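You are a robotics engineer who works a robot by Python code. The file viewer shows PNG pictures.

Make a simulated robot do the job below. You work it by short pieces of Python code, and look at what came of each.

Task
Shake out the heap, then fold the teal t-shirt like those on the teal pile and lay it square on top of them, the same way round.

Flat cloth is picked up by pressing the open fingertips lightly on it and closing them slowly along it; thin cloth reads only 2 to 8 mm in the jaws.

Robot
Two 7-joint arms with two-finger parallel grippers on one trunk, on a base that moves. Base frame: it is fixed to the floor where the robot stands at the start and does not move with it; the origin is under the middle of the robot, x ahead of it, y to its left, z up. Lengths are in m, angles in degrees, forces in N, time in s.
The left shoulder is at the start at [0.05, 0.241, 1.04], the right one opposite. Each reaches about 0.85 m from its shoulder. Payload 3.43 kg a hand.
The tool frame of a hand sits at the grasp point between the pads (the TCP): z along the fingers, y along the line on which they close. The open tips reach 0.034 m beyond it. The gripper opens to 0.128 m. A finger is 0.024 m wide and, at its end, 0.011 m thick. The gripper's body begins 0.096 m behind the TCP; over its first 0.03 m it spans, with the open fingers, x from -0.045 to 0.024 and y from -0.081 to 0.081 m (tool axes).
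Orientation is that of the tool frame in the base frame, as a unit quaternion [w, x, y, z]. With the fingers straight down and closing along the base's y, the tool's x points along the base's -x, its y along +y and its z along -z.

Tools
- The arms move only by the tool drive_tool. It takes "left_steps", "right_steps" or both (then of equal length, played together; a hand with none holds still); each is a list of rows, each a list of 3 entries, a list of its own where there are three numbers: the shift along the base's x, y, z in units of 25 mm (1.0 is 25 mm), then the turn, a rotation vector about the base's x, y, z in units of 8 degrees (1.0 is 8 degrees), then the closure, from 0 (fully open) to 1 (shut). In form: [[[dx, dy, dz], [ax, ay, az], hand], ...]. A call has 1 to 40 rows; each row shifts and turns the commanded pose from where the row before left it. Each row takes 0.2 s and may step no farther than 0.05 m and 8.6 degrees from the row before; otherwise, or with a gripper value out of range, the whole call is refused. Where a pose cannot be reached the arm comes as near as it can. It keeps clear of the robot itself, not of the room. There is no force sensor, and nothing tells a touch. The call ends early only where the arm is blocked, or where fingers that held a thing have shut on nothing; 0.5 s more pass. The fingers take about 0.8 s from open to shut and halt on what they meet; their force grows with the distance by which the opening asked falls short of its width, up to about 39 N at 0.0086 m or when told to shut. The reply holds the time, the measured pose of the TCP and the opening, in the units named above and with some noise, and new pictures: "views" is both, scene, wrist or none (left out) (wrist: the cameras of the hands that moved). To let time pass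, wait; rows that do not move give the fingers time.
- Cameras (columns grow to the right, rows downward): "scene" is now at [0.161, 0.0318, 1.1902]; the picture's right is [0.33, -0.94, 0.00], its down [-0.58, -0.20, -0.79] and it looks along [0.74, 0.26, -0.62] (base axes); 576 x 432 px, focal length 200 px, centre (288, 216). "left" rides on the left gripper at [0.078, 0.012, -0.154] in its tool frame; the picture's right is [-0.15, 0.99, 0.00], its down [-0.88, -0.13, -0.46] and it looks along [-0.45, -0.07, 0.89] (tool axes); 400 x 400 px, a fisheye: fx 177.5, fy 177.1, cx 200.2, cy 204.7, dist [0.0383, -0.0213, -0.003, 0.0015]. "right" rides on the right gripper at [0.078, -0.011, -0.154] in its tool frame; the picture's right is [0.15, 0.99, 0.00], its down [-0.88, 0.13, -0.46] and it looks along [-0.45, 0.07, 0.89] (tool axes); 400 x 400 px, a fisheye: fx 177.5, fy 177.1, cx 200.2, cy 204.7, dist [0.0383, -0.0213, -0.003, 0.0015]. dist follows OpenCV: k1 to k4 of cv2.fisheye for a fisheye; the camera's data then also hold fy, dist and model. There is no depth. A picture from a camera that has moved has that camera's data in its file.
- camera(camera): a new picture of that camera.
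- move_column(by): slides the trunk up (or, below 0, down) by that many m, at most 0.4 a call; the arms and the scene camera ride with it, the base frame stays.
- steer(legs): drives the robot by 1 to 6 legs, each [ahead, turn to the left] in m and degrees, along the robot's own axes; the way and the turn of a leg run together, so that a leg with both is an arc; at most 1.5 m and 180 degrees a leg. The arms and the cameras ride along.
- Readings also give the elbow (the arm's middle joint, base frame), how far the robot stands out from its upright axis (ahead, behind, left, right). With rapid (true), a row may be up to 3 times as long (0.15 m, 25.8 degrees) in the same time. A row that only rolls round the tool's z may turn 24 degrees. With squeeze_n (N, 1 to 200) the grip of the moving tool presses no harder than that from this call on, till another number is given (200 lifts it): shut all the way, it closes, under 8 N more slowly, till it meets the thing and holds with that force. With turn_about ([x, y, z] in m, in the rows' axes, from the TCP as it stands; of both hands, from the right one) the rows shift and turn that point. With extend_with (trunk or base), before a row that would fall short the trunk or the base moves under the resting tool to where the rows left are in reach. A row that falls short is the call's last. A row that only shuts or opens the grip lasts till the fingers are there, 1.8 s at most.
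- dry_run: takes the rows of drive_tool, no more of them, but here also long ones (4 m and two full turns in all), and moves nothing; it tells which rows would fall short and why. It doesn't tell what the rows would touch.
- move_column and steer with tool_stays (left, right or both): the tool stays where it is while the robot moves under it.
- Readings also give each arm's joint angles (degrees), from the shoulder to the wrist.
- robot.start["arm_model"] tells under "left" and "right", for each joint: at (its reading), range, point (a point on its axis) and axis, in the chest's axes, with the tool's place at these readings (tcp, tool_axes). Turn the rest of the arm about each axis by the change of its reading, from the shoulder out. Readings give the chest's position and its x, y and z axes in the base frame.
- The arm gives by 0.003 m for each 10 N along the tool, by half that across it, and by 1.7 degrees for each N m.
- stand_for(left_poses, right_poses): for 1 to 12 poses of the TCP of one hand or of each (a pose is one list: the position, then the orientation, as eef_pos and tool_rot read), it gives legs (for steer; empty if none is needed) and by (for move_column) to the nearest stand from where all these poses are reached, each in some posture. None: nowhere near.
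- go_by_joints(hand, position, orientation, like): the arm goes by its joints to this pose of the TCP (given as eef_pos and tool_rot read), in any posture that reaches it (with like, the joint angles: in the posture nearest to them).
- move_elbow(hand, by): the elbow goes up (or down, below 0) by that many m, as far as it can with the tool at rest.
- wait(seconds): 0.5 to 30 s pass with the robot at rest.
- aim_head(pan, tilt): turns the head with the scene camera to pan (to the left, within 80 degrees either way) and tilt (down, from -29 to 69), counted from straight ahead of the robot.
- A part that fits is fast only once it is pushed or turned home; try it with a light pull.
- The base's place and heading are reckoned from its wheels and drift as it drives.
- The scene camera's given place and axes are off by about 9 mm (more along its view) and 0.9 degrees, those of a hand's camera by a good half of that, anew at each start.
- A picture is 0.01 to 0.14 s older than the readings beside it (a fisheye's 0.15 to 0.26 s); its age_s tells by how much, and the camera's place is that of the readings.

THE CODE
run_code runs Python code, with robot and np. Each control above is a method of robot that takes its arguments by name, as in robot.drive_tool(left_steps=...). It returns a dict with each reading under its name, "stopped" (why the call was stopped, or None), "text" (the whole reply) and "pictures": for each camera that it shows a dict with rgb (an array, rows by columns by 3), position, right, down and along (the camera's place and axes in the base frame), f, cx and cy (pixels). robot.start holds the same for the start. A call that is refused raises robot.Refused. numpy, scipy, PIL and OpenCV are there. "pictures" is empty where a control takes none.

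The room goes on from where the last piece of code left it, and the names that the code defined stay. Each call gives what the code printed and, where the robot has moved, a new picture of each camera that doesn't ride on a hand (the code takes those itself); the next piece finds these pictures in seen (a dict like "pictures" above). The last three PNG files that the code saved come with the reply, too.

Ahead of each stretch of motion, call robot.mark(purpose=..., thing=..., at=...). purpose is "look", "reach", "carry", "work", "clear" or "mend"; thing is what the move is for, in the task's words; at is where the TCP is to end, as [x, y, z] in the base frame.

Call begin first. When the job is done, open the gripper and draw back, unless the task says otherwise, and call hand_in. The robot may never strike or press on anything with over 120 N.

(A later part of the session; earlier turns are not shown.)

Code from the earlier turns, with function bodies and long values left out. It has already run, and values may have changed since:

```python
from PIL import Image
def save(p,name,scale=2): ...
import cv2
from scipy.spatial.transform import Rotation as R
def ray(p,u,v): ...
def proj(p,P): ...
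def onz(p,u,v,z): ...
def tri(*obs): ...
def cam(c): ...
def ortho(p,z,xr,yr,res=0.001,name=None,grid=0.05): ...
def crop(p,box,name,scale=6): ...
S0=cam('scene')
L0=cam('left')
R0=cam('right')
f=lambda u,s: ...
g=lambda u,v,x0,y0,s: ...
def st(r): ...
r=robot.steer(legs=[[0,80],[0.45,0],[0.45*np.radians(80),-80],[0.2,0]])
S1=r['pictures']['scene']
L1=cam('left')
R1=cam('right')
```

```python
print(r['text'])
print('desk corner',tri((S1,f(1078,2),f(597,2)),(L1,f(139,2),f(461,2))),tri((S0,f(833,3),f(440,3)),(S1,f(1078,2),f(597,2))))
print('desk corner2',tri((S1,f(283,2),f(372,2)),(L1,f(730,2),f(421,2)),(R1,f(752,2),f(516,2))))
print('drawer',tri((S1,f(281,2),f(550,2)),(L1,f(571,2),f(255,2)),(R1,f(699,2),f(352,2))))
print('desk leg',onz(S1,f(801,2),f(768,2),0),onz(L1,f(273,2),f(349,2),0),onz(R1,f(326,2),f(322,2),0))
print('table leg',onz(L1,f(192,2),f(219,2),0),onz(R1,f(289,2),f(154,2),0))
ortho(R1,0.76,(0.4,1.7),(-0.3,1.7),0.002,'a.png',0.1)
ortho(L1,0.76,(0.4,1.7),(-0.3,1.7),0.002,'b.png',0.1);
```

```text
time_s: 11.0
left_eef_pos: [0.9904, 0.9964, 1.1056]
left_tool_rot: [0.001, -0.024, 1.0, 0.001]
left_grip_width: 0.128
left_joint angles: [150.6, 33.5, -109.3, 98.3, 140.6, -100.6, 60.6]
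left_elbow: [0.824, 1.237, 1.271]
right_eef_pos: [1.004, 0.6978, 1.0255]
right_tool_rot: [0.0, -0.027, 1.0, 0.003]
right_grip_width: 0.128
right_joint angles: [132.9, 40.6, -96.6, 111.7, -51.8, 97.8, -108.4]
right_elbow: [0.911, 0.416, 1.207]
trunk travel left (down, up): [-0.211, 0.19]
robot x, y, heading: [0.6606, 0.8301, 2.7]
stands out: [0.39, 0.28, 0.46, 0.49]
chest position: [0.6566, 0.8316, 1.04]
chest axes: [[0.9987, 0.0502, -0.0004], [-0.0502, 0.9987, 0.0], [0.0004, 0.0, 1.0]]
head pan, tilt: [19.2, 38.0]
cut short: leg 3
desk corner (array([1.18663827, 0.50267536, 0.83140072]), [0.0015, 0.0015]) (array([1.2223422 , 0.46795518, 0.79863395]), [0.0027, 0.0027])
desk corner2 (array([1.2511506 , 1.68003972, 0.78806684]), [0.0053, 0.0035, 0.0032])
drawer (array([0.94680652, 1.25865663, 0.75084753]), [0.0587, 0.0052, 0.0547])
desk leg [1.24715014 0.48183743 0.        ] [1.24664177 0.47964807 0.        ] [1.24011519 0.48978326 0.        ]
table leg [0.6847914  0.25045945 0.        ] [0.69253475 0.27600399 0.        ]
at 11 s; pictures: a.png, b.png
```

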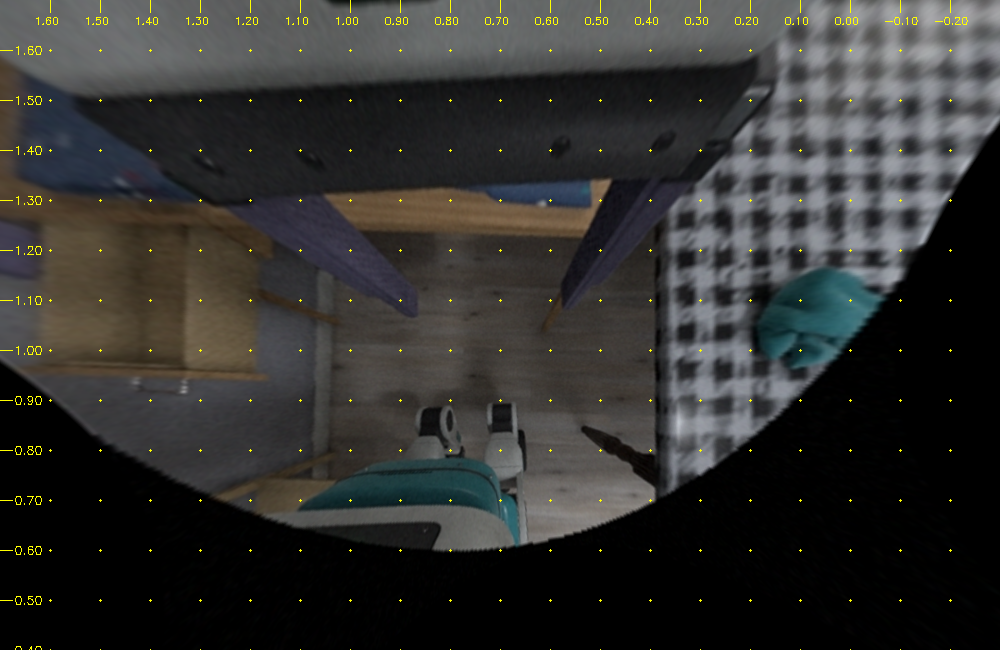

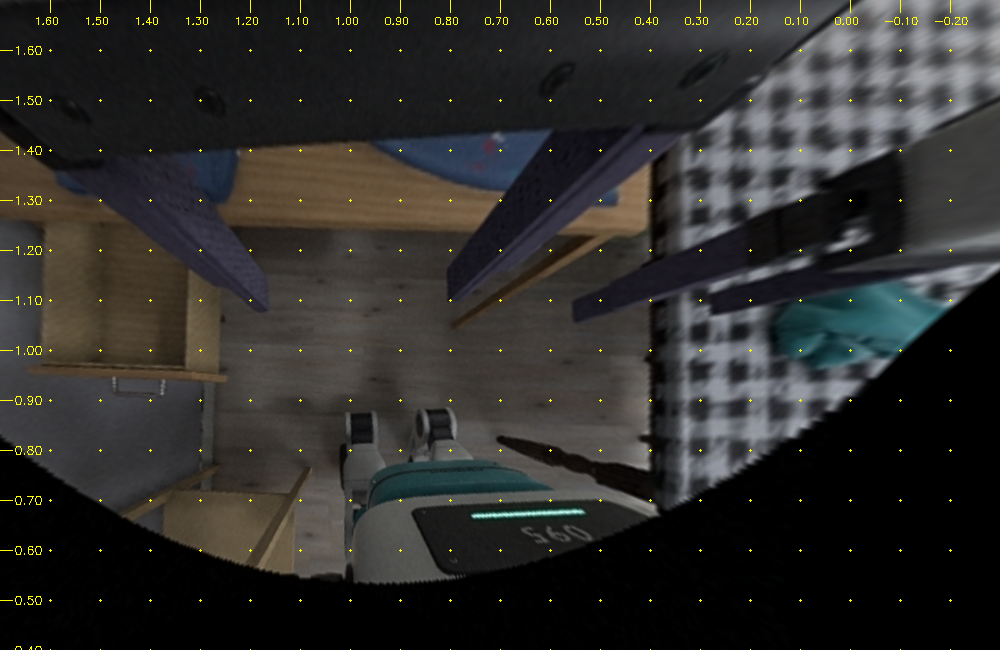

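```python
robot.mark(purpose="reach",thing="the heap (teal t-shirt)",at=[1.08,0.26,1.05])
r=robot.steer(legs=[[0.045,0],[0.225*np.radians(92.7),-92.7]])
st(r)
r=robot.aim_head(pan=10,tilt=45)
st(r)
S2=r['pictures']['scene'];save(S2,'a.png',2)
L2=cam('left');R2=cam('right');save(L2,'b.png');save(R2,'c.png')
```

```text
{'stopped': None, 'time_s': 16.0, 'left_eef_pos': [1.0694, 0.2644, 1.1056], 'left_tool_rot': [0.001, 0.721, 0.693, 0.0], 'left_grip_width': 0.128, 'left_joint angles': [150.5, 33.5, -109.2, 98.2, 140.5, -100.7, 60.7], 'left_elbow': [1.323, 0.409, 1.271], 'right_eef_pos': [0.771, 0.277, 1.0259], 'right_tool_rot': [0.002, 0.718, 0.696, 0.002], 'right_grip_width': 0.128, 'right_joint angles': [132.9, 40.6, -96.5, 111.6, -51.8, 97.9, -108.3], 'right_elbow': [0.498, 0.394, 1.207], 'trunk travel left (down, up)': [-0.211, 0.19], 'robot x, y, heading': [0.9349, 0.612, -92.2], 'stands out': [0.39, 0.28, 0.46, 0.49], 'chest position': [0.9342, 0.6114, 1.04], 'head pan, tilt': [19.2, 38.0], 'cut short': 'leg 2'}
{'stopped': None, 'time_s': 17.1, 'left_eef_pos': [1.0693, 0.2643, 1.1056], 'left_tool_rot': [0.001, 0.721, 0.693, 0.0], 'left_grip_width': 0.128, 'left_joint angles': [150.5, 33.5, -109.2, 98.2, 140.5, -100.7, 60.7], 'left_elbow': [1.323, 0.409, 1.271], 'right_eef_pos': [0.7708, 0.277, 1.026], 'right_tool_rot': [0.002, 0.719, 0.695, 0.002], 'right_grip_width': 0.128, 'right_joint angles': [132.9, 40.6, -96.5, 111.6, -51.8, 97.9, -108.3], 'right_elbow': [0.498, 0.394, 1.207], 'trunk travel left (down, up)': [-0.211, 0.19], 'robot x, y, heading': [0.9349, 0.6118, -92.2], 'stands out': [0.39, 0.28, 0.46, 0.49], 'chest position': [0.9341, 0.6113, 1.04], 'head pan, tilt': [10.0, 44.9]}
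at 17 s; pictures: scene, a.png, b.png, c.png
```

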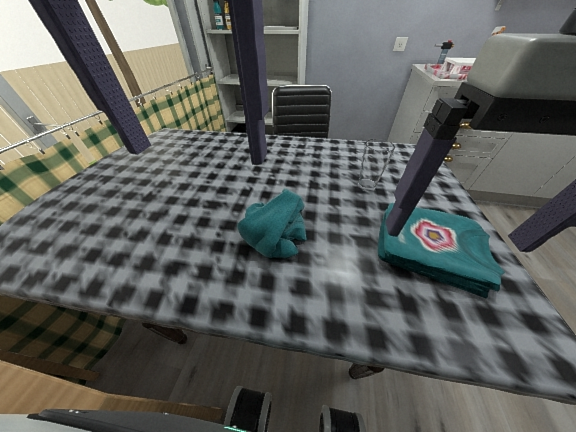

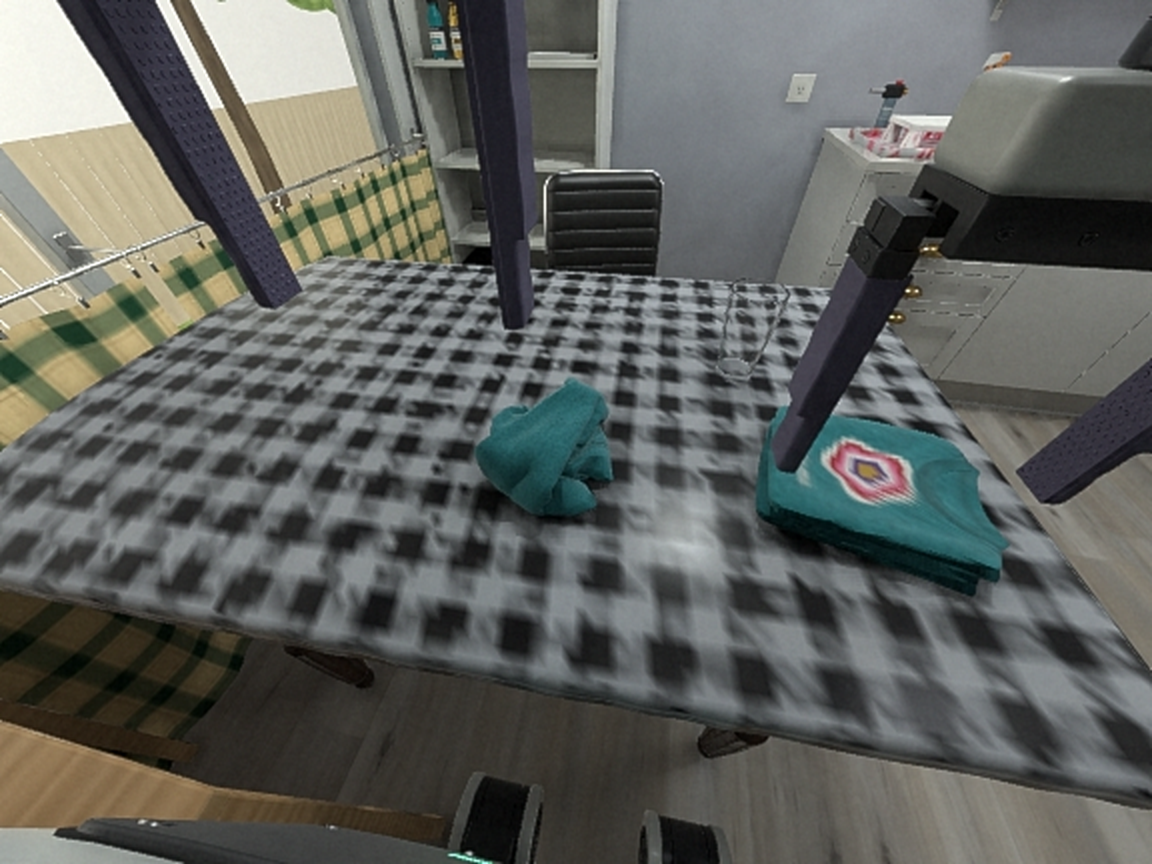

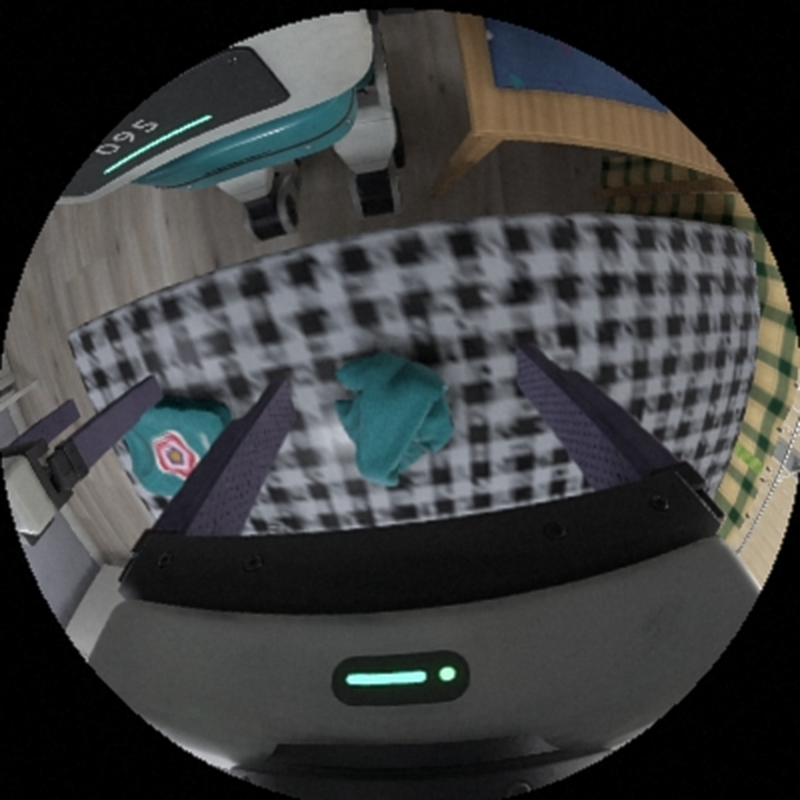

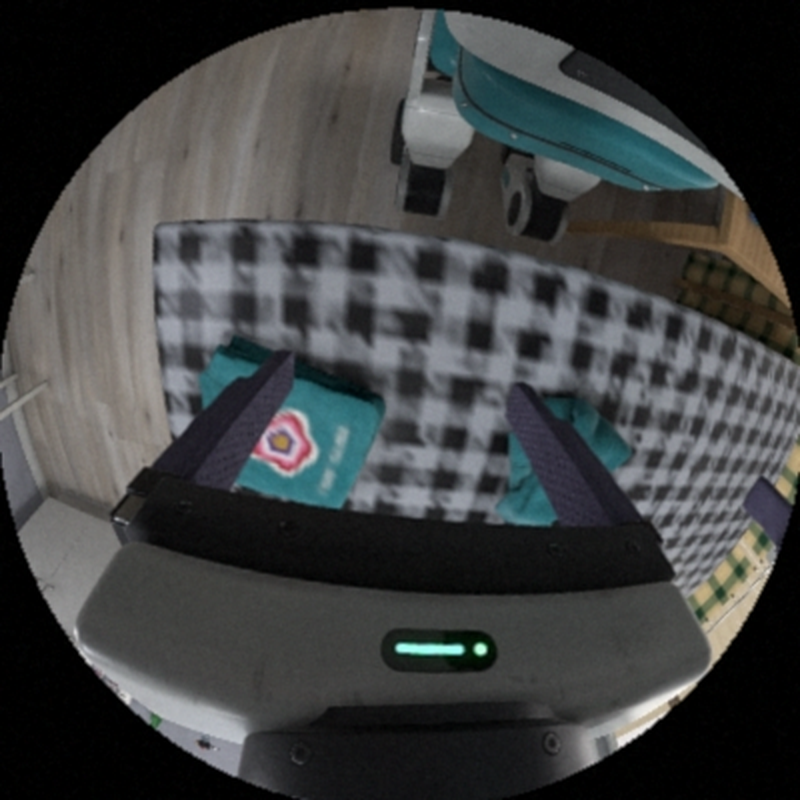

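```python
def ortho(p,z,xr,yr,res=0.001,name=None,grid=0.05,gain=1.0):
    # picture up = -y (ahead of robot), picture right = -x
    xs=np.arange(xr[1],xr[0],-res); ys=np.arange(yr[0],yr[1],res)
    X,Y=np.meshgrid(xs,ys)
    uv=proj(p,np.stack([X,Y,np.full_like(X,z)],-1)).astype(np.float32)
    im=cv2.remap(p['rgb'],uv[...,0],uv[...,1],cv2.INTER_CUBIC)
    if gain!=1: im=np.clip(im*float(gain),0,255).astype(np.uint8)
    if name:
        im2=im.copy()
        if grid:
            for y in np.arange(np.ceil(yr[0]/grid)*grid,yr[1],grid):
                r_=int(round((y-yr[0])/res)); cv2.putText(im2,'%.2f'%y,(2,r_+4),0,0.4,(255,255,0),1)
                for x in np.arange(np.ceil(xr[0]/grid)*grid,xr[1],grid):
                    c=int(round((xr[1]-x)/res)); cv2.circle(im2,(c,r_),1,(255,255,0),-1)
            for x in np.arange(np.ceil(xr[0]/grid)*grid,xr[1],grid):
                c=int(round((xr[1]-x)/res)); cv2.putText(im2,'%.2f'%x,(c-16,12),0,0.35,(255,255,0),1)
        Image.fromarray(im2).save(name)
    return im
def gray(im): return cv2.cvtColor(im,cv2.COLOR_RGB2GRAY).astype(np.float32)
def shift(pa,pb,z,xr,yr,m=0.04):
    a=gray(ortho(pa,z,xr,yr,0.001)); b=gray(ortho(pb,z,(xr[0]-m,xr[1]+m),(yr[0]-m,yr[1]+m),0.001))
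    c=cv2.matchTemplate(b,a,cv2.TM_CCOEFF_NORMED); i,j=np.unravel_index(c.argmax(),c.shape)
    return round(m-j*0.001,3),round(i*0.001-m,3),round(float(c.max()),2)
for z in [0.73,0.745,0.76,0.775]:
    print(z,'L-R',shift(L2,R2,z,(0.78,1.05),(0.24,0.34)),'L-S',shift(L2,S2,z,(0.85,1.3),(0.22,0.33)),shift(L2,S2,z,(1.2,1.35),(0.0,0.15)),'R-S',shift(R2,S2,z,(0.6,0.9),(0.22,0.33)))
ortho(S2,0.76,(0.4,1.6),(-0.55,0.5),0.0012,'a.png',0.1)
ortho(L2,0.76,(0.4,1.6),(-0.2,0.7),0.0012,'b.png',0.1)
ortho(R2,0.80,(0.45,0.9),(-0.1,0.3),0.0005,'c.png',0.05);
```

```text
0.73 L-R (np.float64(0.028), np.float64(-0.005), 0.99) L-S (np.float64(0.013), np.float64(-0.012), 0.99) (np.float64(0.011), np.float64(-0.011), 0.52) R-S (np.float64(-0.017), np.float64(-0.01), 0.94)
0.745 L-R (np.float64(0.017), np.float64(-0.004), 0.99) L-S (np.float64(0.008), np.float64(-0.008), 0.98) (np.float64(0.005), np.float64(-0.006), 0.47) R-S (np.float64(-0.01), np.float64(-0.006), 0.94)
0.76 L-R (np.float64(0.006), np.float64(-0.003), 0.98) L-S (np.float64(0.003), np.float64(-0.003), 0.97) (np.float64(-0.001), np.float64(0.0), 0.43) R-S (np.float64(-0.003), np.float64(-0.003), 0.94)
0.775 L-R (np.float64(-0.005), np.float64(-0.002), 0.98) L-S (np.float64(-0.002), np.float64(0.001), 0.96) (np.float64(-0.006), np.float64(0.005), 0.41) R-S (np.float64(0.003), np.float64(0.001), 0.93)
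at 17 s; pictures: a.png, b.png, c.png
```

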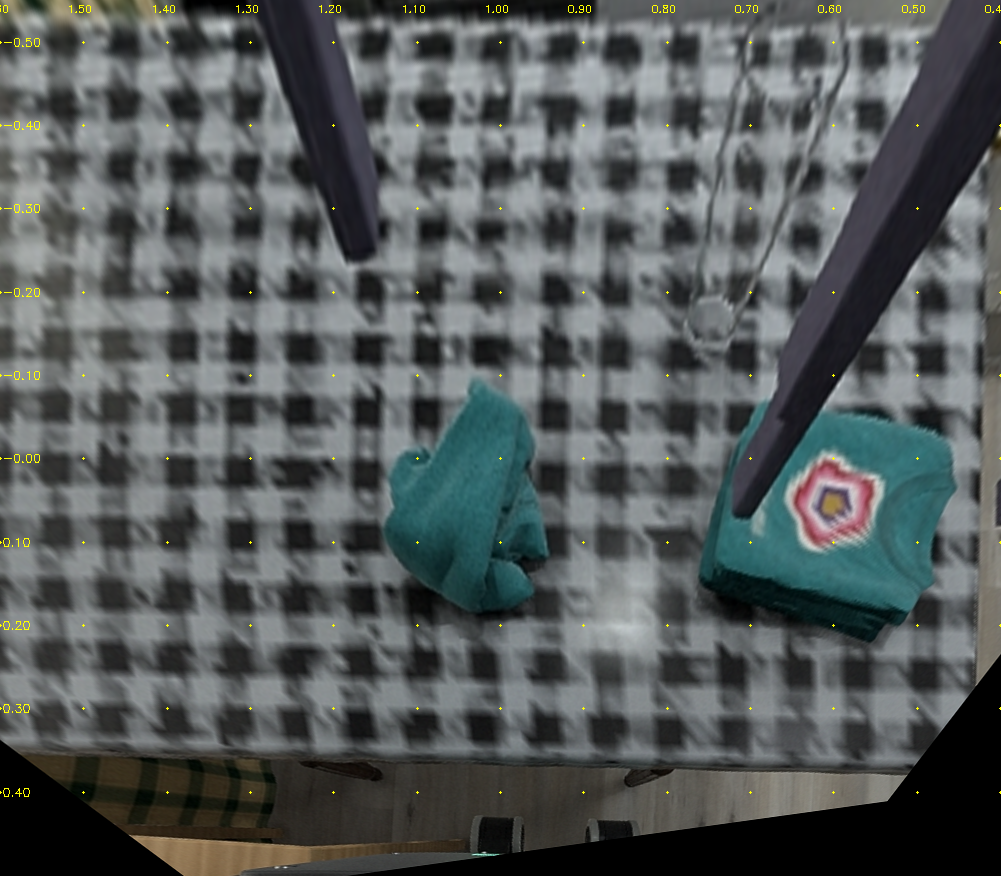

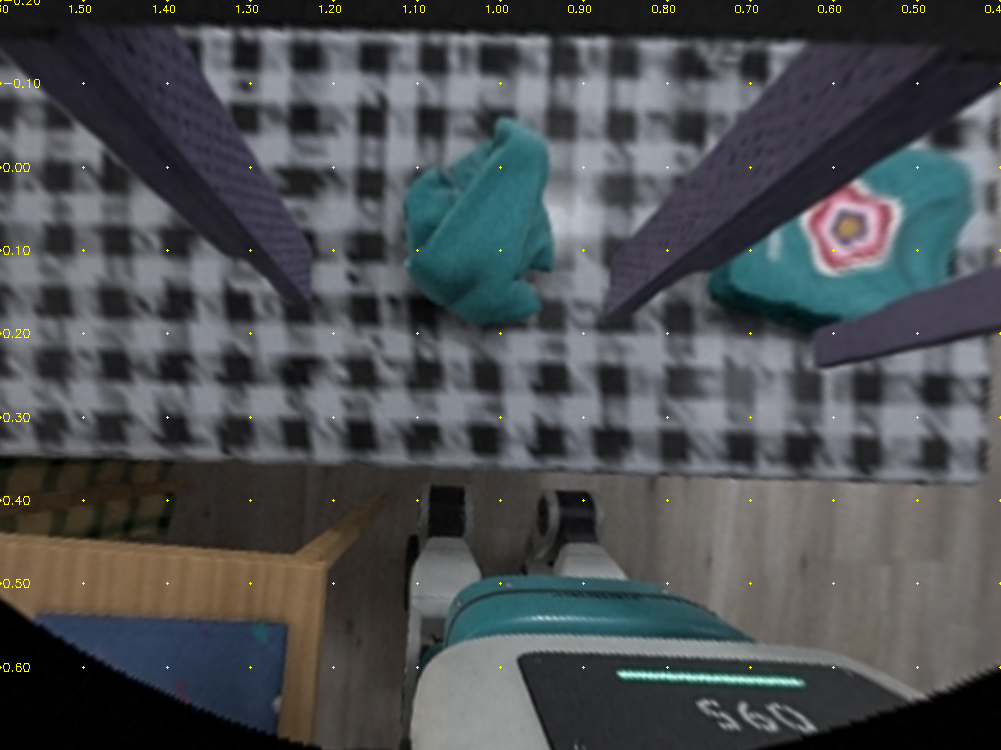

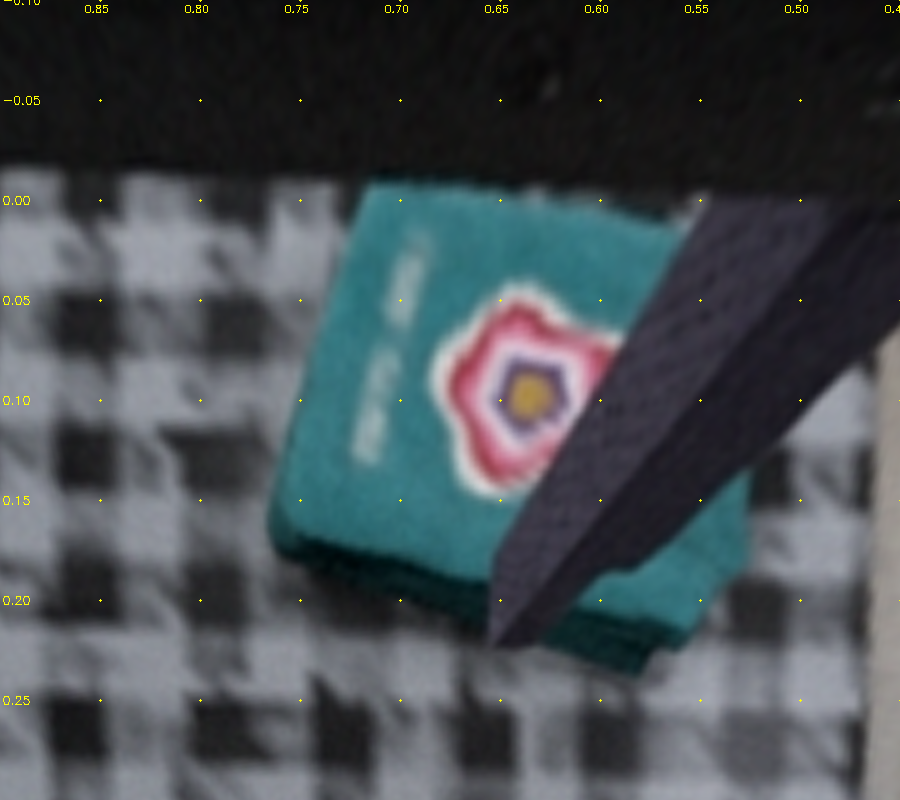

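```python
ZT=0.768
print('flower',tri((S2,f(868,2),f(470,2)),(L2,f(176,2),f(457,2)),(R2,f(281,2),f(441,2))))
def crop(p,box,name,scale=6,gain=1.0,gam=1.0):
    a=np.clip(((p['rgb']/255.)**gam)*gain,0,1)
    im=Image.fromarray((a*255).astype(np.uint8)).crop(box); im.resize((im.width*scale,im.height*scale),Image.BICUBIC).save(name)
def avgcam(c,n=6):
    ps=[cam(c) for _ in range(n)]
    p=dict(ps[-1]); p['rgb']=np.clip(np.mean([q['rgb'].astype(np.float32) for q in ps],0)+0.5,0,255).astype(np.uint8); return p
S2=avgcam('scene');L2=avgcam('left');R2=avgcam('right')
crop(S2,(225,175,325,275),'a.png',9,1.7)
crop(L2,(155,165,240,250),'b.png',10,1.6)
crop(S2,(365,190,520,305),'c.png',8,1.5,0.7)
```

```text
flower (array([0.63917236, 0.10211696, 0.81123016]), [0.0025, 0.0042, 0.004])
at 17 s; pictures: a.png, b.png, c.png
```

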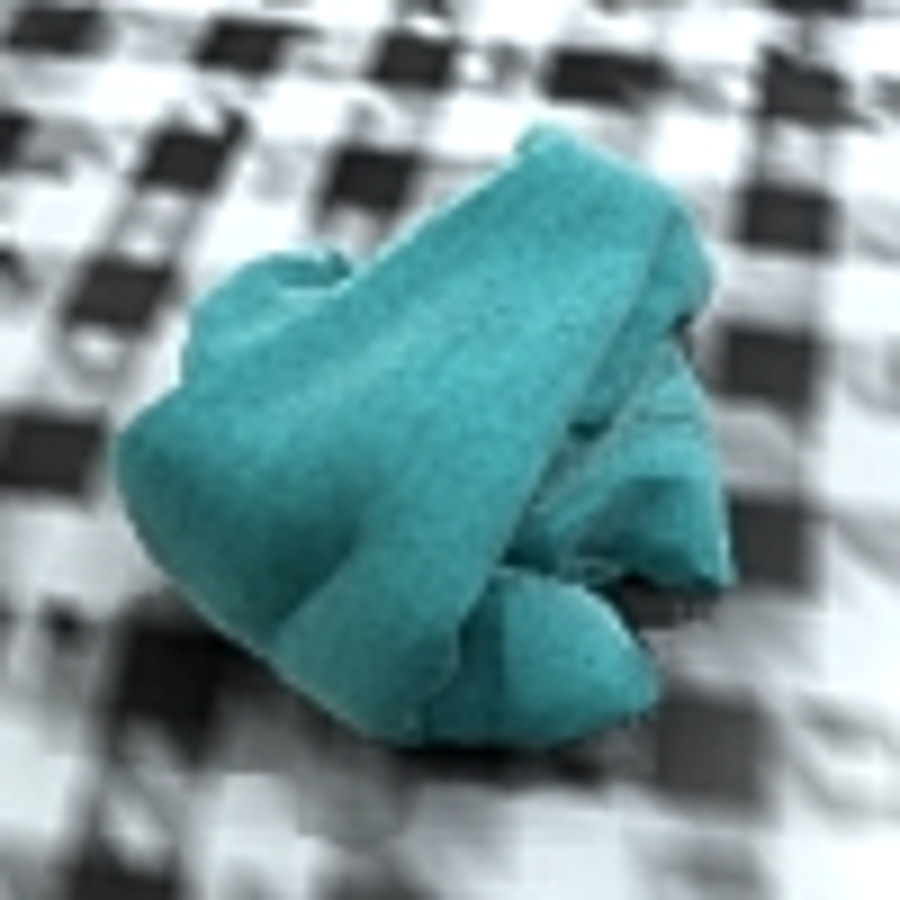

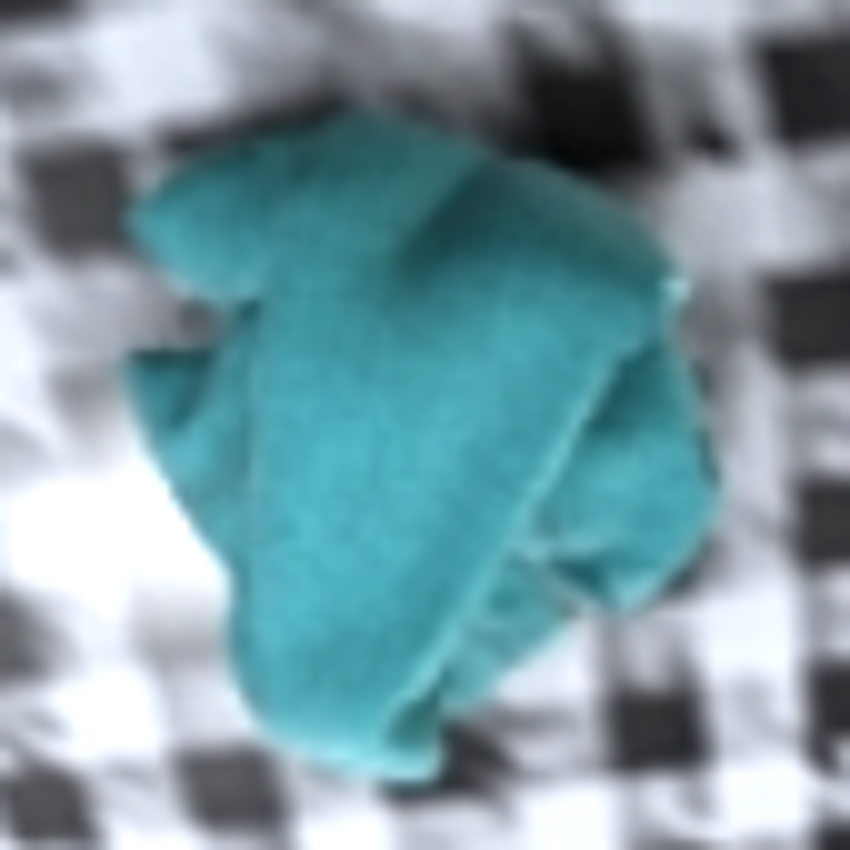

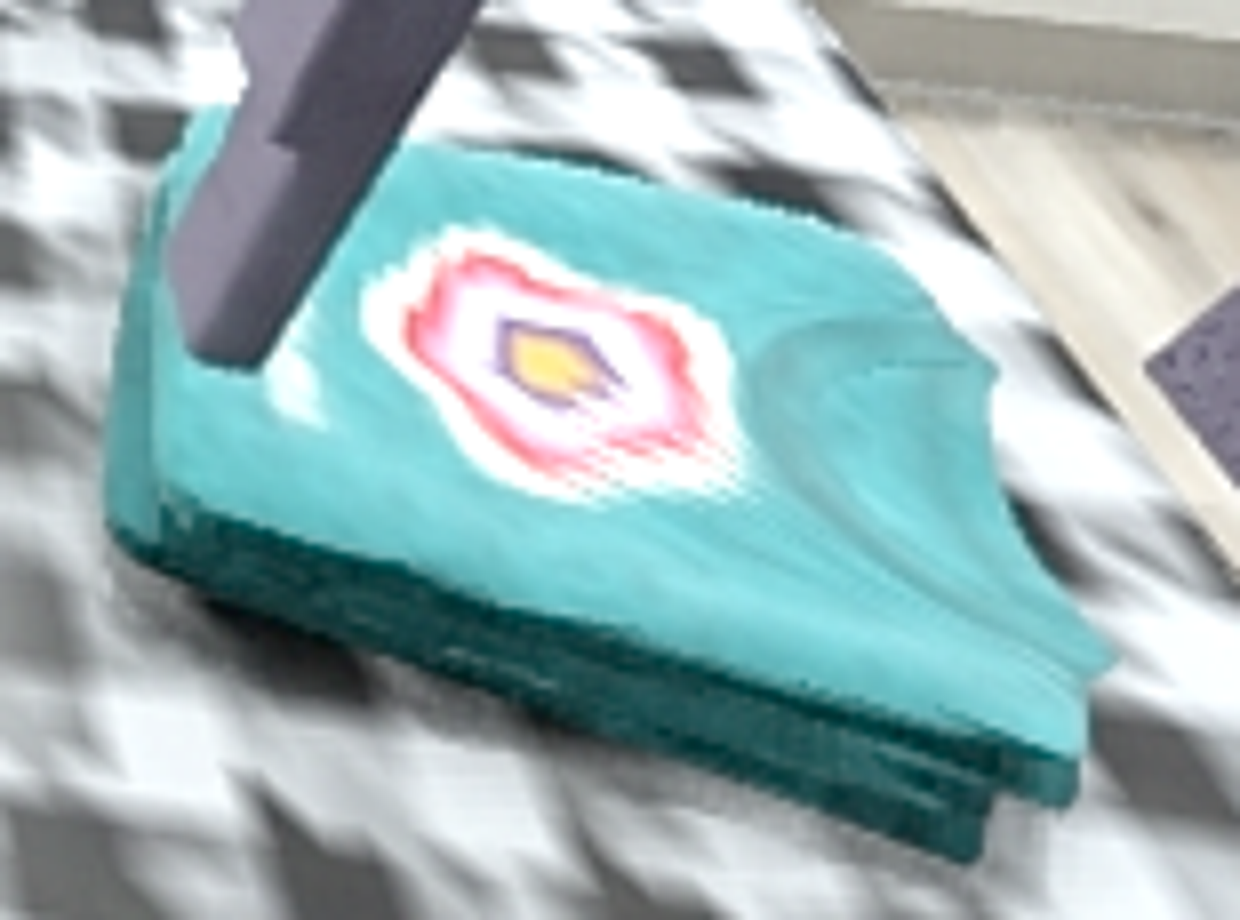

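```python
gs=lambda u,v:g(u,v,225,175,9); gl=lambda u,v:g(u,v,155,165,10)
print('tip',tri((S2,*gs(535,132)),(L2,*gl(432,770))),tri((S0,*g(765,335,260,130,7)),(S2,*gs(535,132)))) 
print('left',tri((S2,*gs(122,440)),(L2,*gl(660,295))))
print('crease',tri((S2,*gs(355,530)),(L2,*gl(395,280))))
print('sleeve tip',tri((S2,*gs(732,582)),(L2,*gl(125,355))))
print('lobe tip',tri((S2,*gs(658,692)),(L2,*gl(130,220))))
crop(R2,(240,185,330,275),'a.png',10,1.6)
crop(R1,(0,115,60,190),'b.png',12,2.0)
crop(S0,(305,140,380,190),'c.png',12,1.8)
```

```text
tip (array([1.01532524, 0.00757826, 0.83742764]), [0.0017, 0.0017]) (array([ 1.02386355, -0.04325061,  0.79087092]), [0.0048, 0.0048])
left (array([1.10394851, 0.14825307, 0.83301766]), [0.0012, 0.0012])
crease (array([1.0369422 , 0.16476593, 0.82837921]), [0.0027, 0.0027])
sleeve tip (array([0.94313645, 0.13314657, 0.77999353]), [0.0011, 0.0011])
lobe tip (array([0.95917835, 0.17888291, 0.78911308]), [0.0005, 0.0005])
at 17 s; pictures: a.png, b.png, c.png
```

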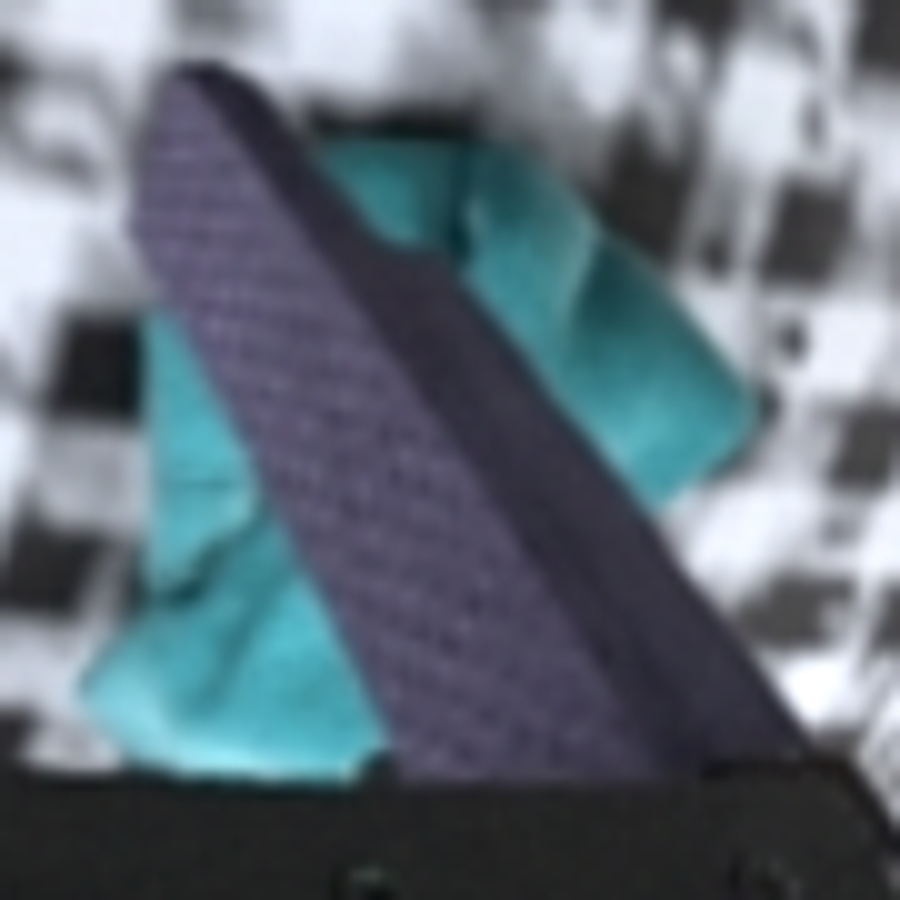

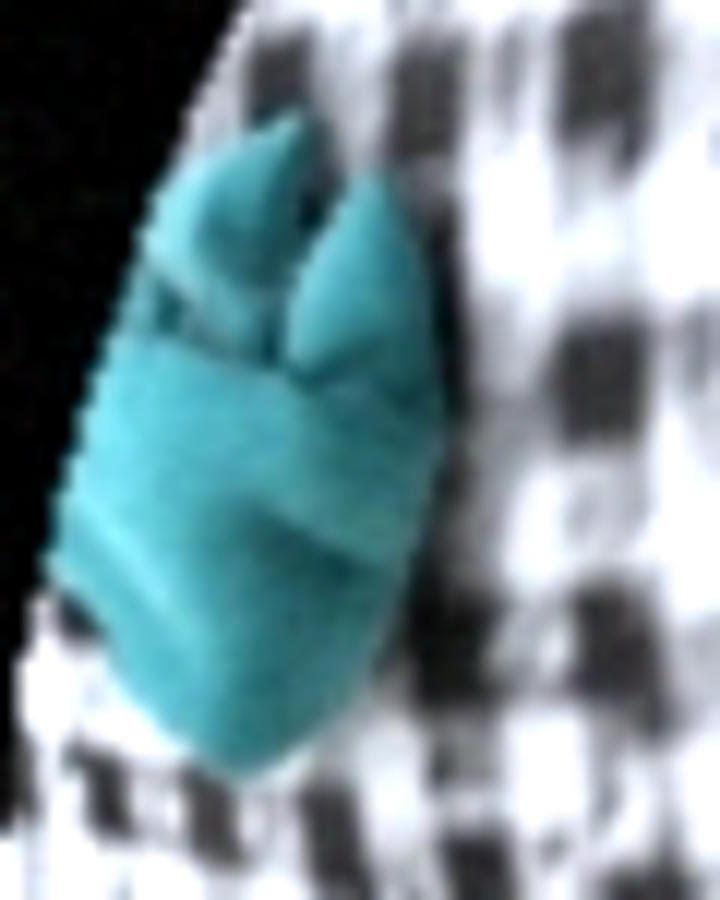

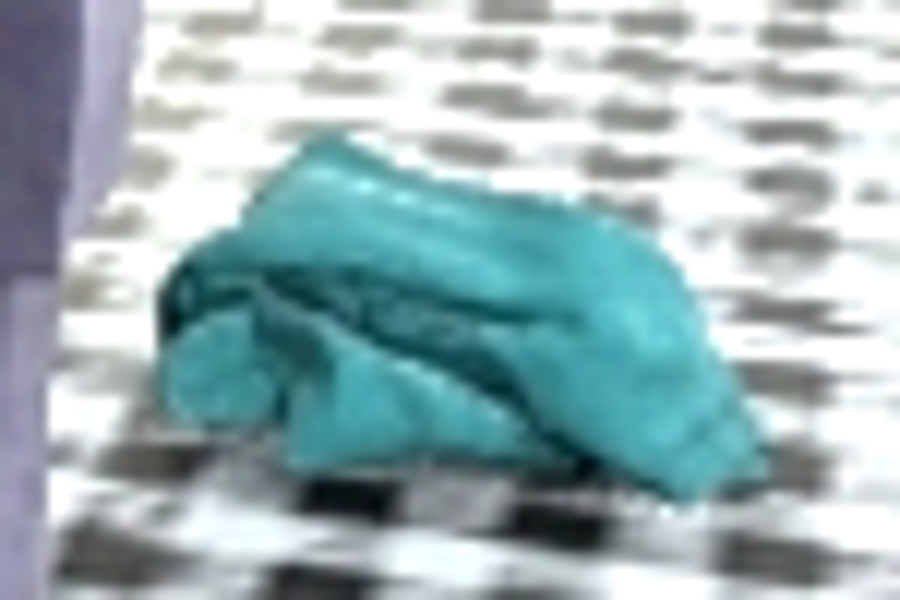

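```python
from scipy.spatial.transform import Slerp
def q2R(q): return R.from_quat([q[1],q[2],q[3],q[0]])
def R2q(Rr):
    q=Rr.as_quat(); return [q[3],q[0],q[1],q[2]]
def ori(z,x=None,y=None):
    z=np.array(z,float); z/=np.linalg.norm(z)
    if y is not None:
        y=np.array(y,float); y-=z*(y@z); y/=np.linalg.norm(y); x=np.cross(y,z)
    else:
        x=np.array(x,float); x-=z*(x@z); x/=np.linalg.norm(x); y=np.cross(z,x)
    return R.from_matrix(np.stack([x,y,z],1))
DOWN=ori([0,0,-1],x=[0,1,0])
def O(yaw=0,tilt=0,tdir=0):
    # yaw: turn about vertical (left +); tilt: fingers lean toward direction tdir (0 = robot-ahead (-y), 90 = robot-left (+x))
    a=np.radians(tdir); d=np.array([np.sin(a),-np.cos(a),0])
    ax=np.cross([0,0,-1],d)
    return R.from_rotvec(ax*np.radians(tilt))*R.from_euler('z',yaw,degrees=True)*DOWN
CM={}; GR={'left':0.,'right':0.}; LAST=r
def sync(r,hands=('left','right')):
    global LAST; LAST=r
    for h in hands: CM[h]=(np.array(r[h+'_eef_pos']),q2R(r[h+'_tool_rot']))
sync(r)
def W(p=None,o=None,g=None,v=None,n=None): return dict(p=p,o=o,g=g,v=v,n=n)
def plan(paths,v=0.04,w=7.5):
    hs=list(paths); K=len(paths[hs[0]]); cur={h:(CM[h][0].copy(),CM[h][1],GR[h]) for h in hs}; seq={h:[] for h in hs}
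    for k in range(K):
        n=1; tg={}; nn=None
        for h in hs:
            wp=paths[h][k]; p0,o0,g0=cur[h]
            p1=p0 if wp['p'] is None else np.array(wp['p'],float); o1=o0 if wp['o'] is None else wp['o']; g1=g0 if wp['g'] is None else wp['g']
            tg[h]=(p1,o1,g1)
            n=max(n,int(np.ceil(np.linalg.norm(p1-p0)/(wp['v'] or v)-1e-6)),int(np.ceil(np.degrees((o1*o0.inv()).magnitude())/w-1e-6)),wp['n'] or 1)
        for h in hs:
            p0,o0,g0=cur[h];p1,o1,g1=tg[h]; rv=(o1*o0.inv()).as_rotvec()
            for i in range(1,n+1):
                t=i/n; seq[h].append((p0+(p1-p0)*t,R.from_rotvec(rv*t)*o0,g0+(g1-g0)*t))
            cur[h]=tg[h]
    return seq
def torows(seq):
    out={}
    for h,s in seq.items():
        p0,o0=CM[h]; rows=[]
        for p,o,g_ in s:
            rows.append([[round(float(x),4) for x in (p-p0)/0.025],[round(float(x),4) for x in np.degrees((o*o0.inv()).as_rotvec())/8],round(float(np.clip(g_,0,1)),4)]); p0,o0=p,o
        out[h+'_steps']=rows
    return out
def brief(r):
    for h in('left','right'):
        e=np.array(r[h+'_eef_pos'])-CM[h][0]; a=np.degrees((q2R(r[h+'_tool_rot'])*CM[h][1].inv()).magnitude())
        print(h,r[h+'_eef_pos'],'err',e.round(4),round(a,1),'grip',r[h+'_grip_width'],'J',r[h+'_joint angles'],'elb',r[h+'_elbow'])
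    print('t',r['time_s'],'stopped',r['stopped'],'chest',r['chest position'],r['robot x, y, heading'],{k:v for k,v in r.items() if k not in robot.start})
def play(seq,**kw):
    global LAST
    N=len(next(iter(seq.values()))); nch=int(np.ceil(N/40)); sz=int(np.ceil(N/nch))
    for i in range(0,N,sz):
        part={h:s[i:i+sz] for h,s in seq.items()}
        r=robot.drive_tool(**torows(part),**kw); LAST=r
        for h,s in part.items(): CM[h]=(s[-1][0].copy(),s[-1][1]); GR[h]=s[-1][2]
        bad=r['stopped'] or any(np.linalg.norm(np.array(r[h+'_eef_pos'])-CM[h][0])>0.012 for h in part)
        if bad:
            print('!! SHORT');brief(r);print(r['text']); sync(r,list(part)); r['bad']=True; return r
    brief(r); return r
def go(left=None,right=None,v=0.04,w=7.5,**kw):
    paths={h:x for h,x in(('left',left),('right',right)) if x}
    return play(plan(paths,v,w),**kw)
def dry(left=None,right=None,v=0.1,w=20):
    paths={h:x for h,x in(('left',left),('right',right)) if x}
    r=robot.dry_run(**torows(plan(paths,v,w))); print(r['text']); return r
dry(left=[W([0.99,0.02,0.95],O(0,10)),W([0.99,0.0,0.81],O(0,10)),W([1.0,0.08,1.1],O(0,30)),W([1.0,0.1,1.45],O(0,70))]);
```

```text
every row is in reach
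at 17 s; pictures: scene
```

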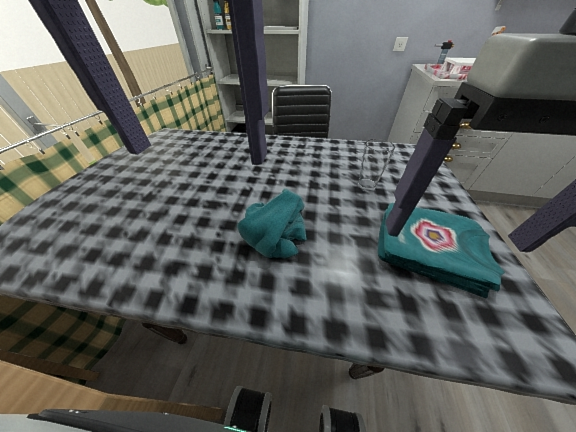

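```python
robot.mark(purpose="reach",thing="the heap (teal t-shirt)",at=[0.99,-0.005,0.93])
r=robot.steer(legs=[[0.045,0]]); sync(r); print(r['robot x, y, heading'],r['stopped'])
r=go(left=[W([0.99,-0.005,0.93],O(0,0),0.3)])
L3=avgcam('left',4); S3=avgcam('scene',2)
crop(L3,(100,90,300,290),'a.png',5,1.4)
ortho(L3,0.80,(0.85,1.2),(-0.12,0.25),0.0004,'b.png',0.05,1.4);
```

```text
[0.9318, 0.5703, -92.1] None
left [0.99, -0.0054, 0.9296] err [ 0.     -0.0004 -0.0004] 0.3 grip 0.0899 J [116.6, 6.8, -118.3, 54.8, 125.7, -87.0, 42.1] elb [1.181, 0.227, 1.169]
right [0.7695, 0.2331, 1.0262] err [0.0001 0.0002 0.0004] 0.1 grip 0.128 J [132.9, 40.6, -96.4, 111.5, -51.7, 98.0, -108.3] elb [0.497, 0.35, 1.207]
t 20.3 stopped None chest [0.9327, 0.5675, 1.0392] [0.9318, 0.57, -92.1] {"left joints allow a turn about the tool's z of": [220.0, -140.0]}
at 20 s; pictures: scene, a.png, b.png
```

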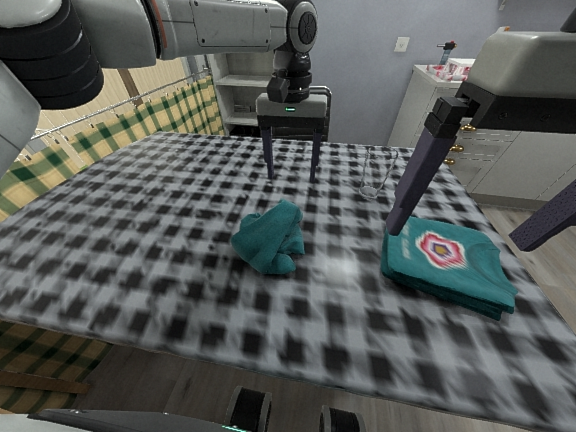

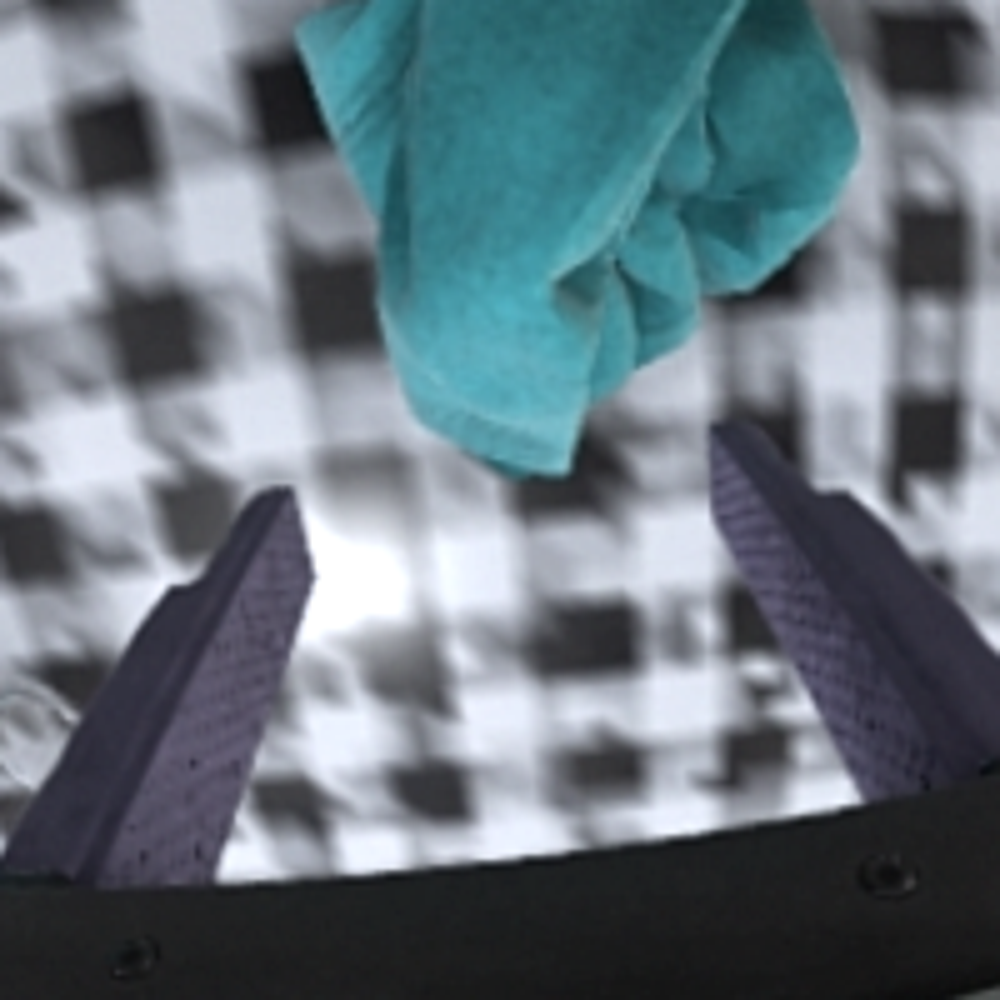

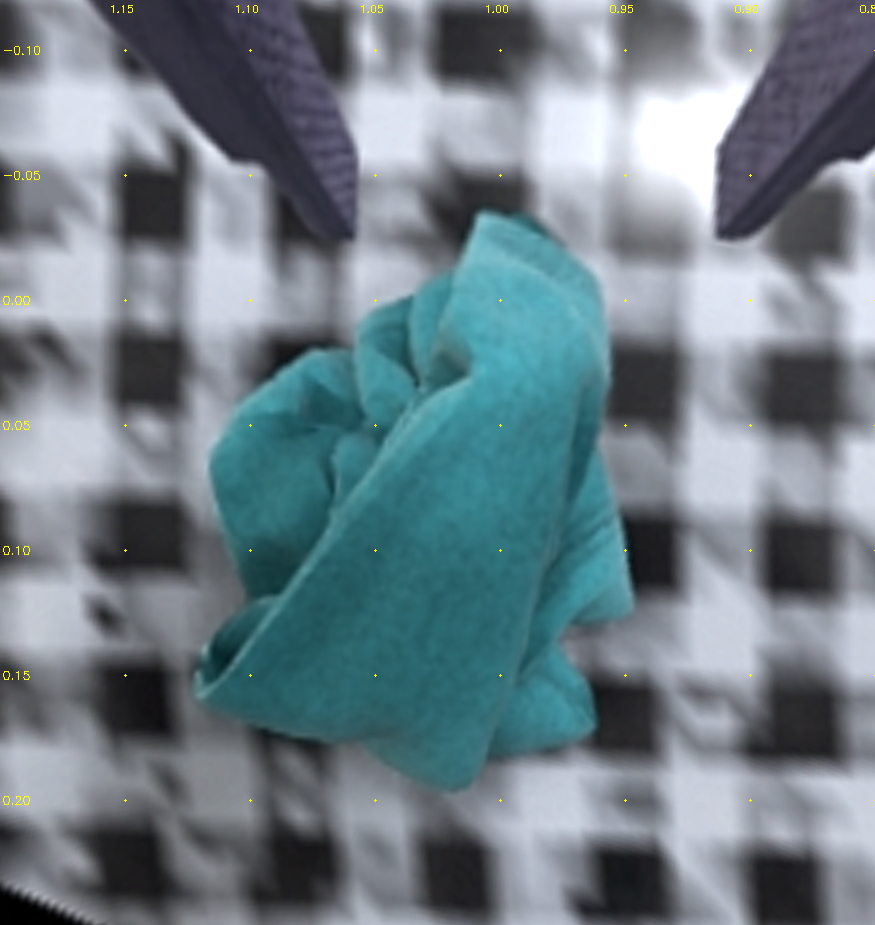

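```python
g3=lambda u,v:g(u,v,100,90,5)
print('corner',tri((L3,*g3(568,472)),(L2,*gl(435,775))))
print('dent',tri((L3,*g3(555,285)),(L2,*gl(390,715))))
print('right tip',tri((L3,*g3(297,32)),(L2,*gl(125,355))))
for z in [0.76,0.768,0.776]:
    print(z,shift(L3,L2,z,(1.14,1.19),(0.15,0.26),0.02),shift(L3,L2,z,(0.88,0.94),(0.18,0.28),0.02),shift(L3,S3,z,(0.85,0.93),(0.0,0.25),0.02),shift(L3,S3,z,(1.14,1.22),(0.0,0.25),0.02))
crop(S3,(220,180,320,280),'a.png',9,1.7)
```

```text
corner (array([ 1.0073079 , -0.03989512,  0.78419351]), [0.0019, 0.0019])
dent (array([1.00966958, 0.03715623, 0.84927443]), [0.0017, 0.0017])
right tip (array([0.94068793, 0.12844662, 0.76740934]), [0.0004, 0.0004])
0.76 (np.float64(-0.002), np.float64(-0.001), 0.98) (np.float64(-0.004), np.float64(-0.003), 1.0) (np.float64(0.002), np.float64(-0.006), 0.65) (np.float64(0.0), np.float64(-0.002), 0.99)
0.768 (np.float64(0.001), np.float64(0.005), 0.98) (np.float64(-0.003), np.float64(0.003), 1.0) (np.float64(0.001), np.float64(0.001), 0.64) (np.float64(0.0), np.float64(0.005), 0.99)
0.776 (np.float64(0.004), np.float64(0.011), 0.98) (np.float64(-0.003), np.float64(0.009), 1.0) (np.float64(-0.001), np.float64(0.008), 0.63) (np.float64(0.0), np.float64(0.012), 0.99)
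at 20 s; pictures: a.png
```

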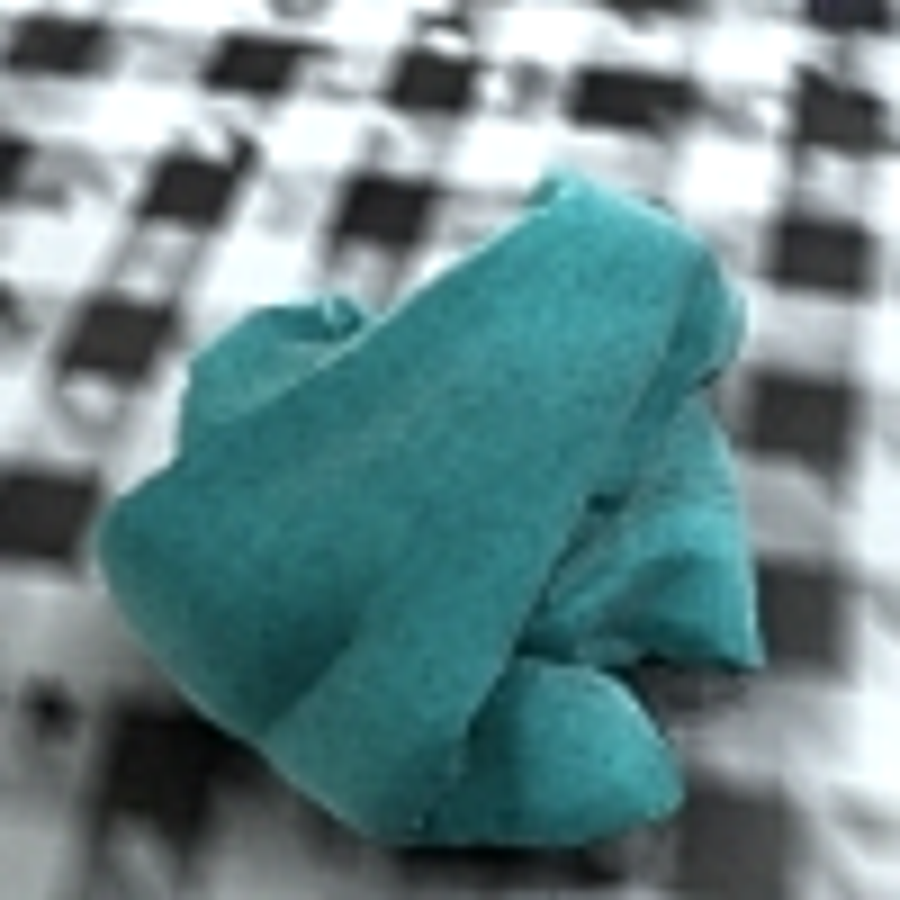

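```python
ZT=0.764
robot.mark(purpose="reach",thing="corner of the teal t-shirt",at=[0.985,-0.022,0.805])
r=go(left=[W([0.985,-0.022,0.85],None,0.33,v=0.035),W([0.985,-0.022,0.805],v=0.018),W(g=1.0,n=5),W(n=2)])
La=avgcam('left',2); crop(La,(100,90,300,290),'a.png',5,1.4)
```

```text
left [0.9853, -0.0223, 0.8058] err [ 0.0003 -0.0003  0.0008] 0.2 grip 0.0036 J [104.2, 5.2, -121.3, 53.4, 120.2, -75.8, 42.7] elb [1.172, 0.205, 1.106]
right [0.7693, 0.2329, 1.026] err [-0.0001  0.      0.0002] 0.0 grip 0.128 J [132.9, 40.6, -96.5, 111.6, -51.8, 97.9, -108.3] elb [0.496, 0.35, 1.207]
t 25.3 stopped None chest [0.9325, 0.5673, 1.0397] [0.9318, 0.57, -92.1] {"left joints allow a turn about the tool's z of": [210.0, -130.0]}
at 25 s; pictures: scene, a.png
```

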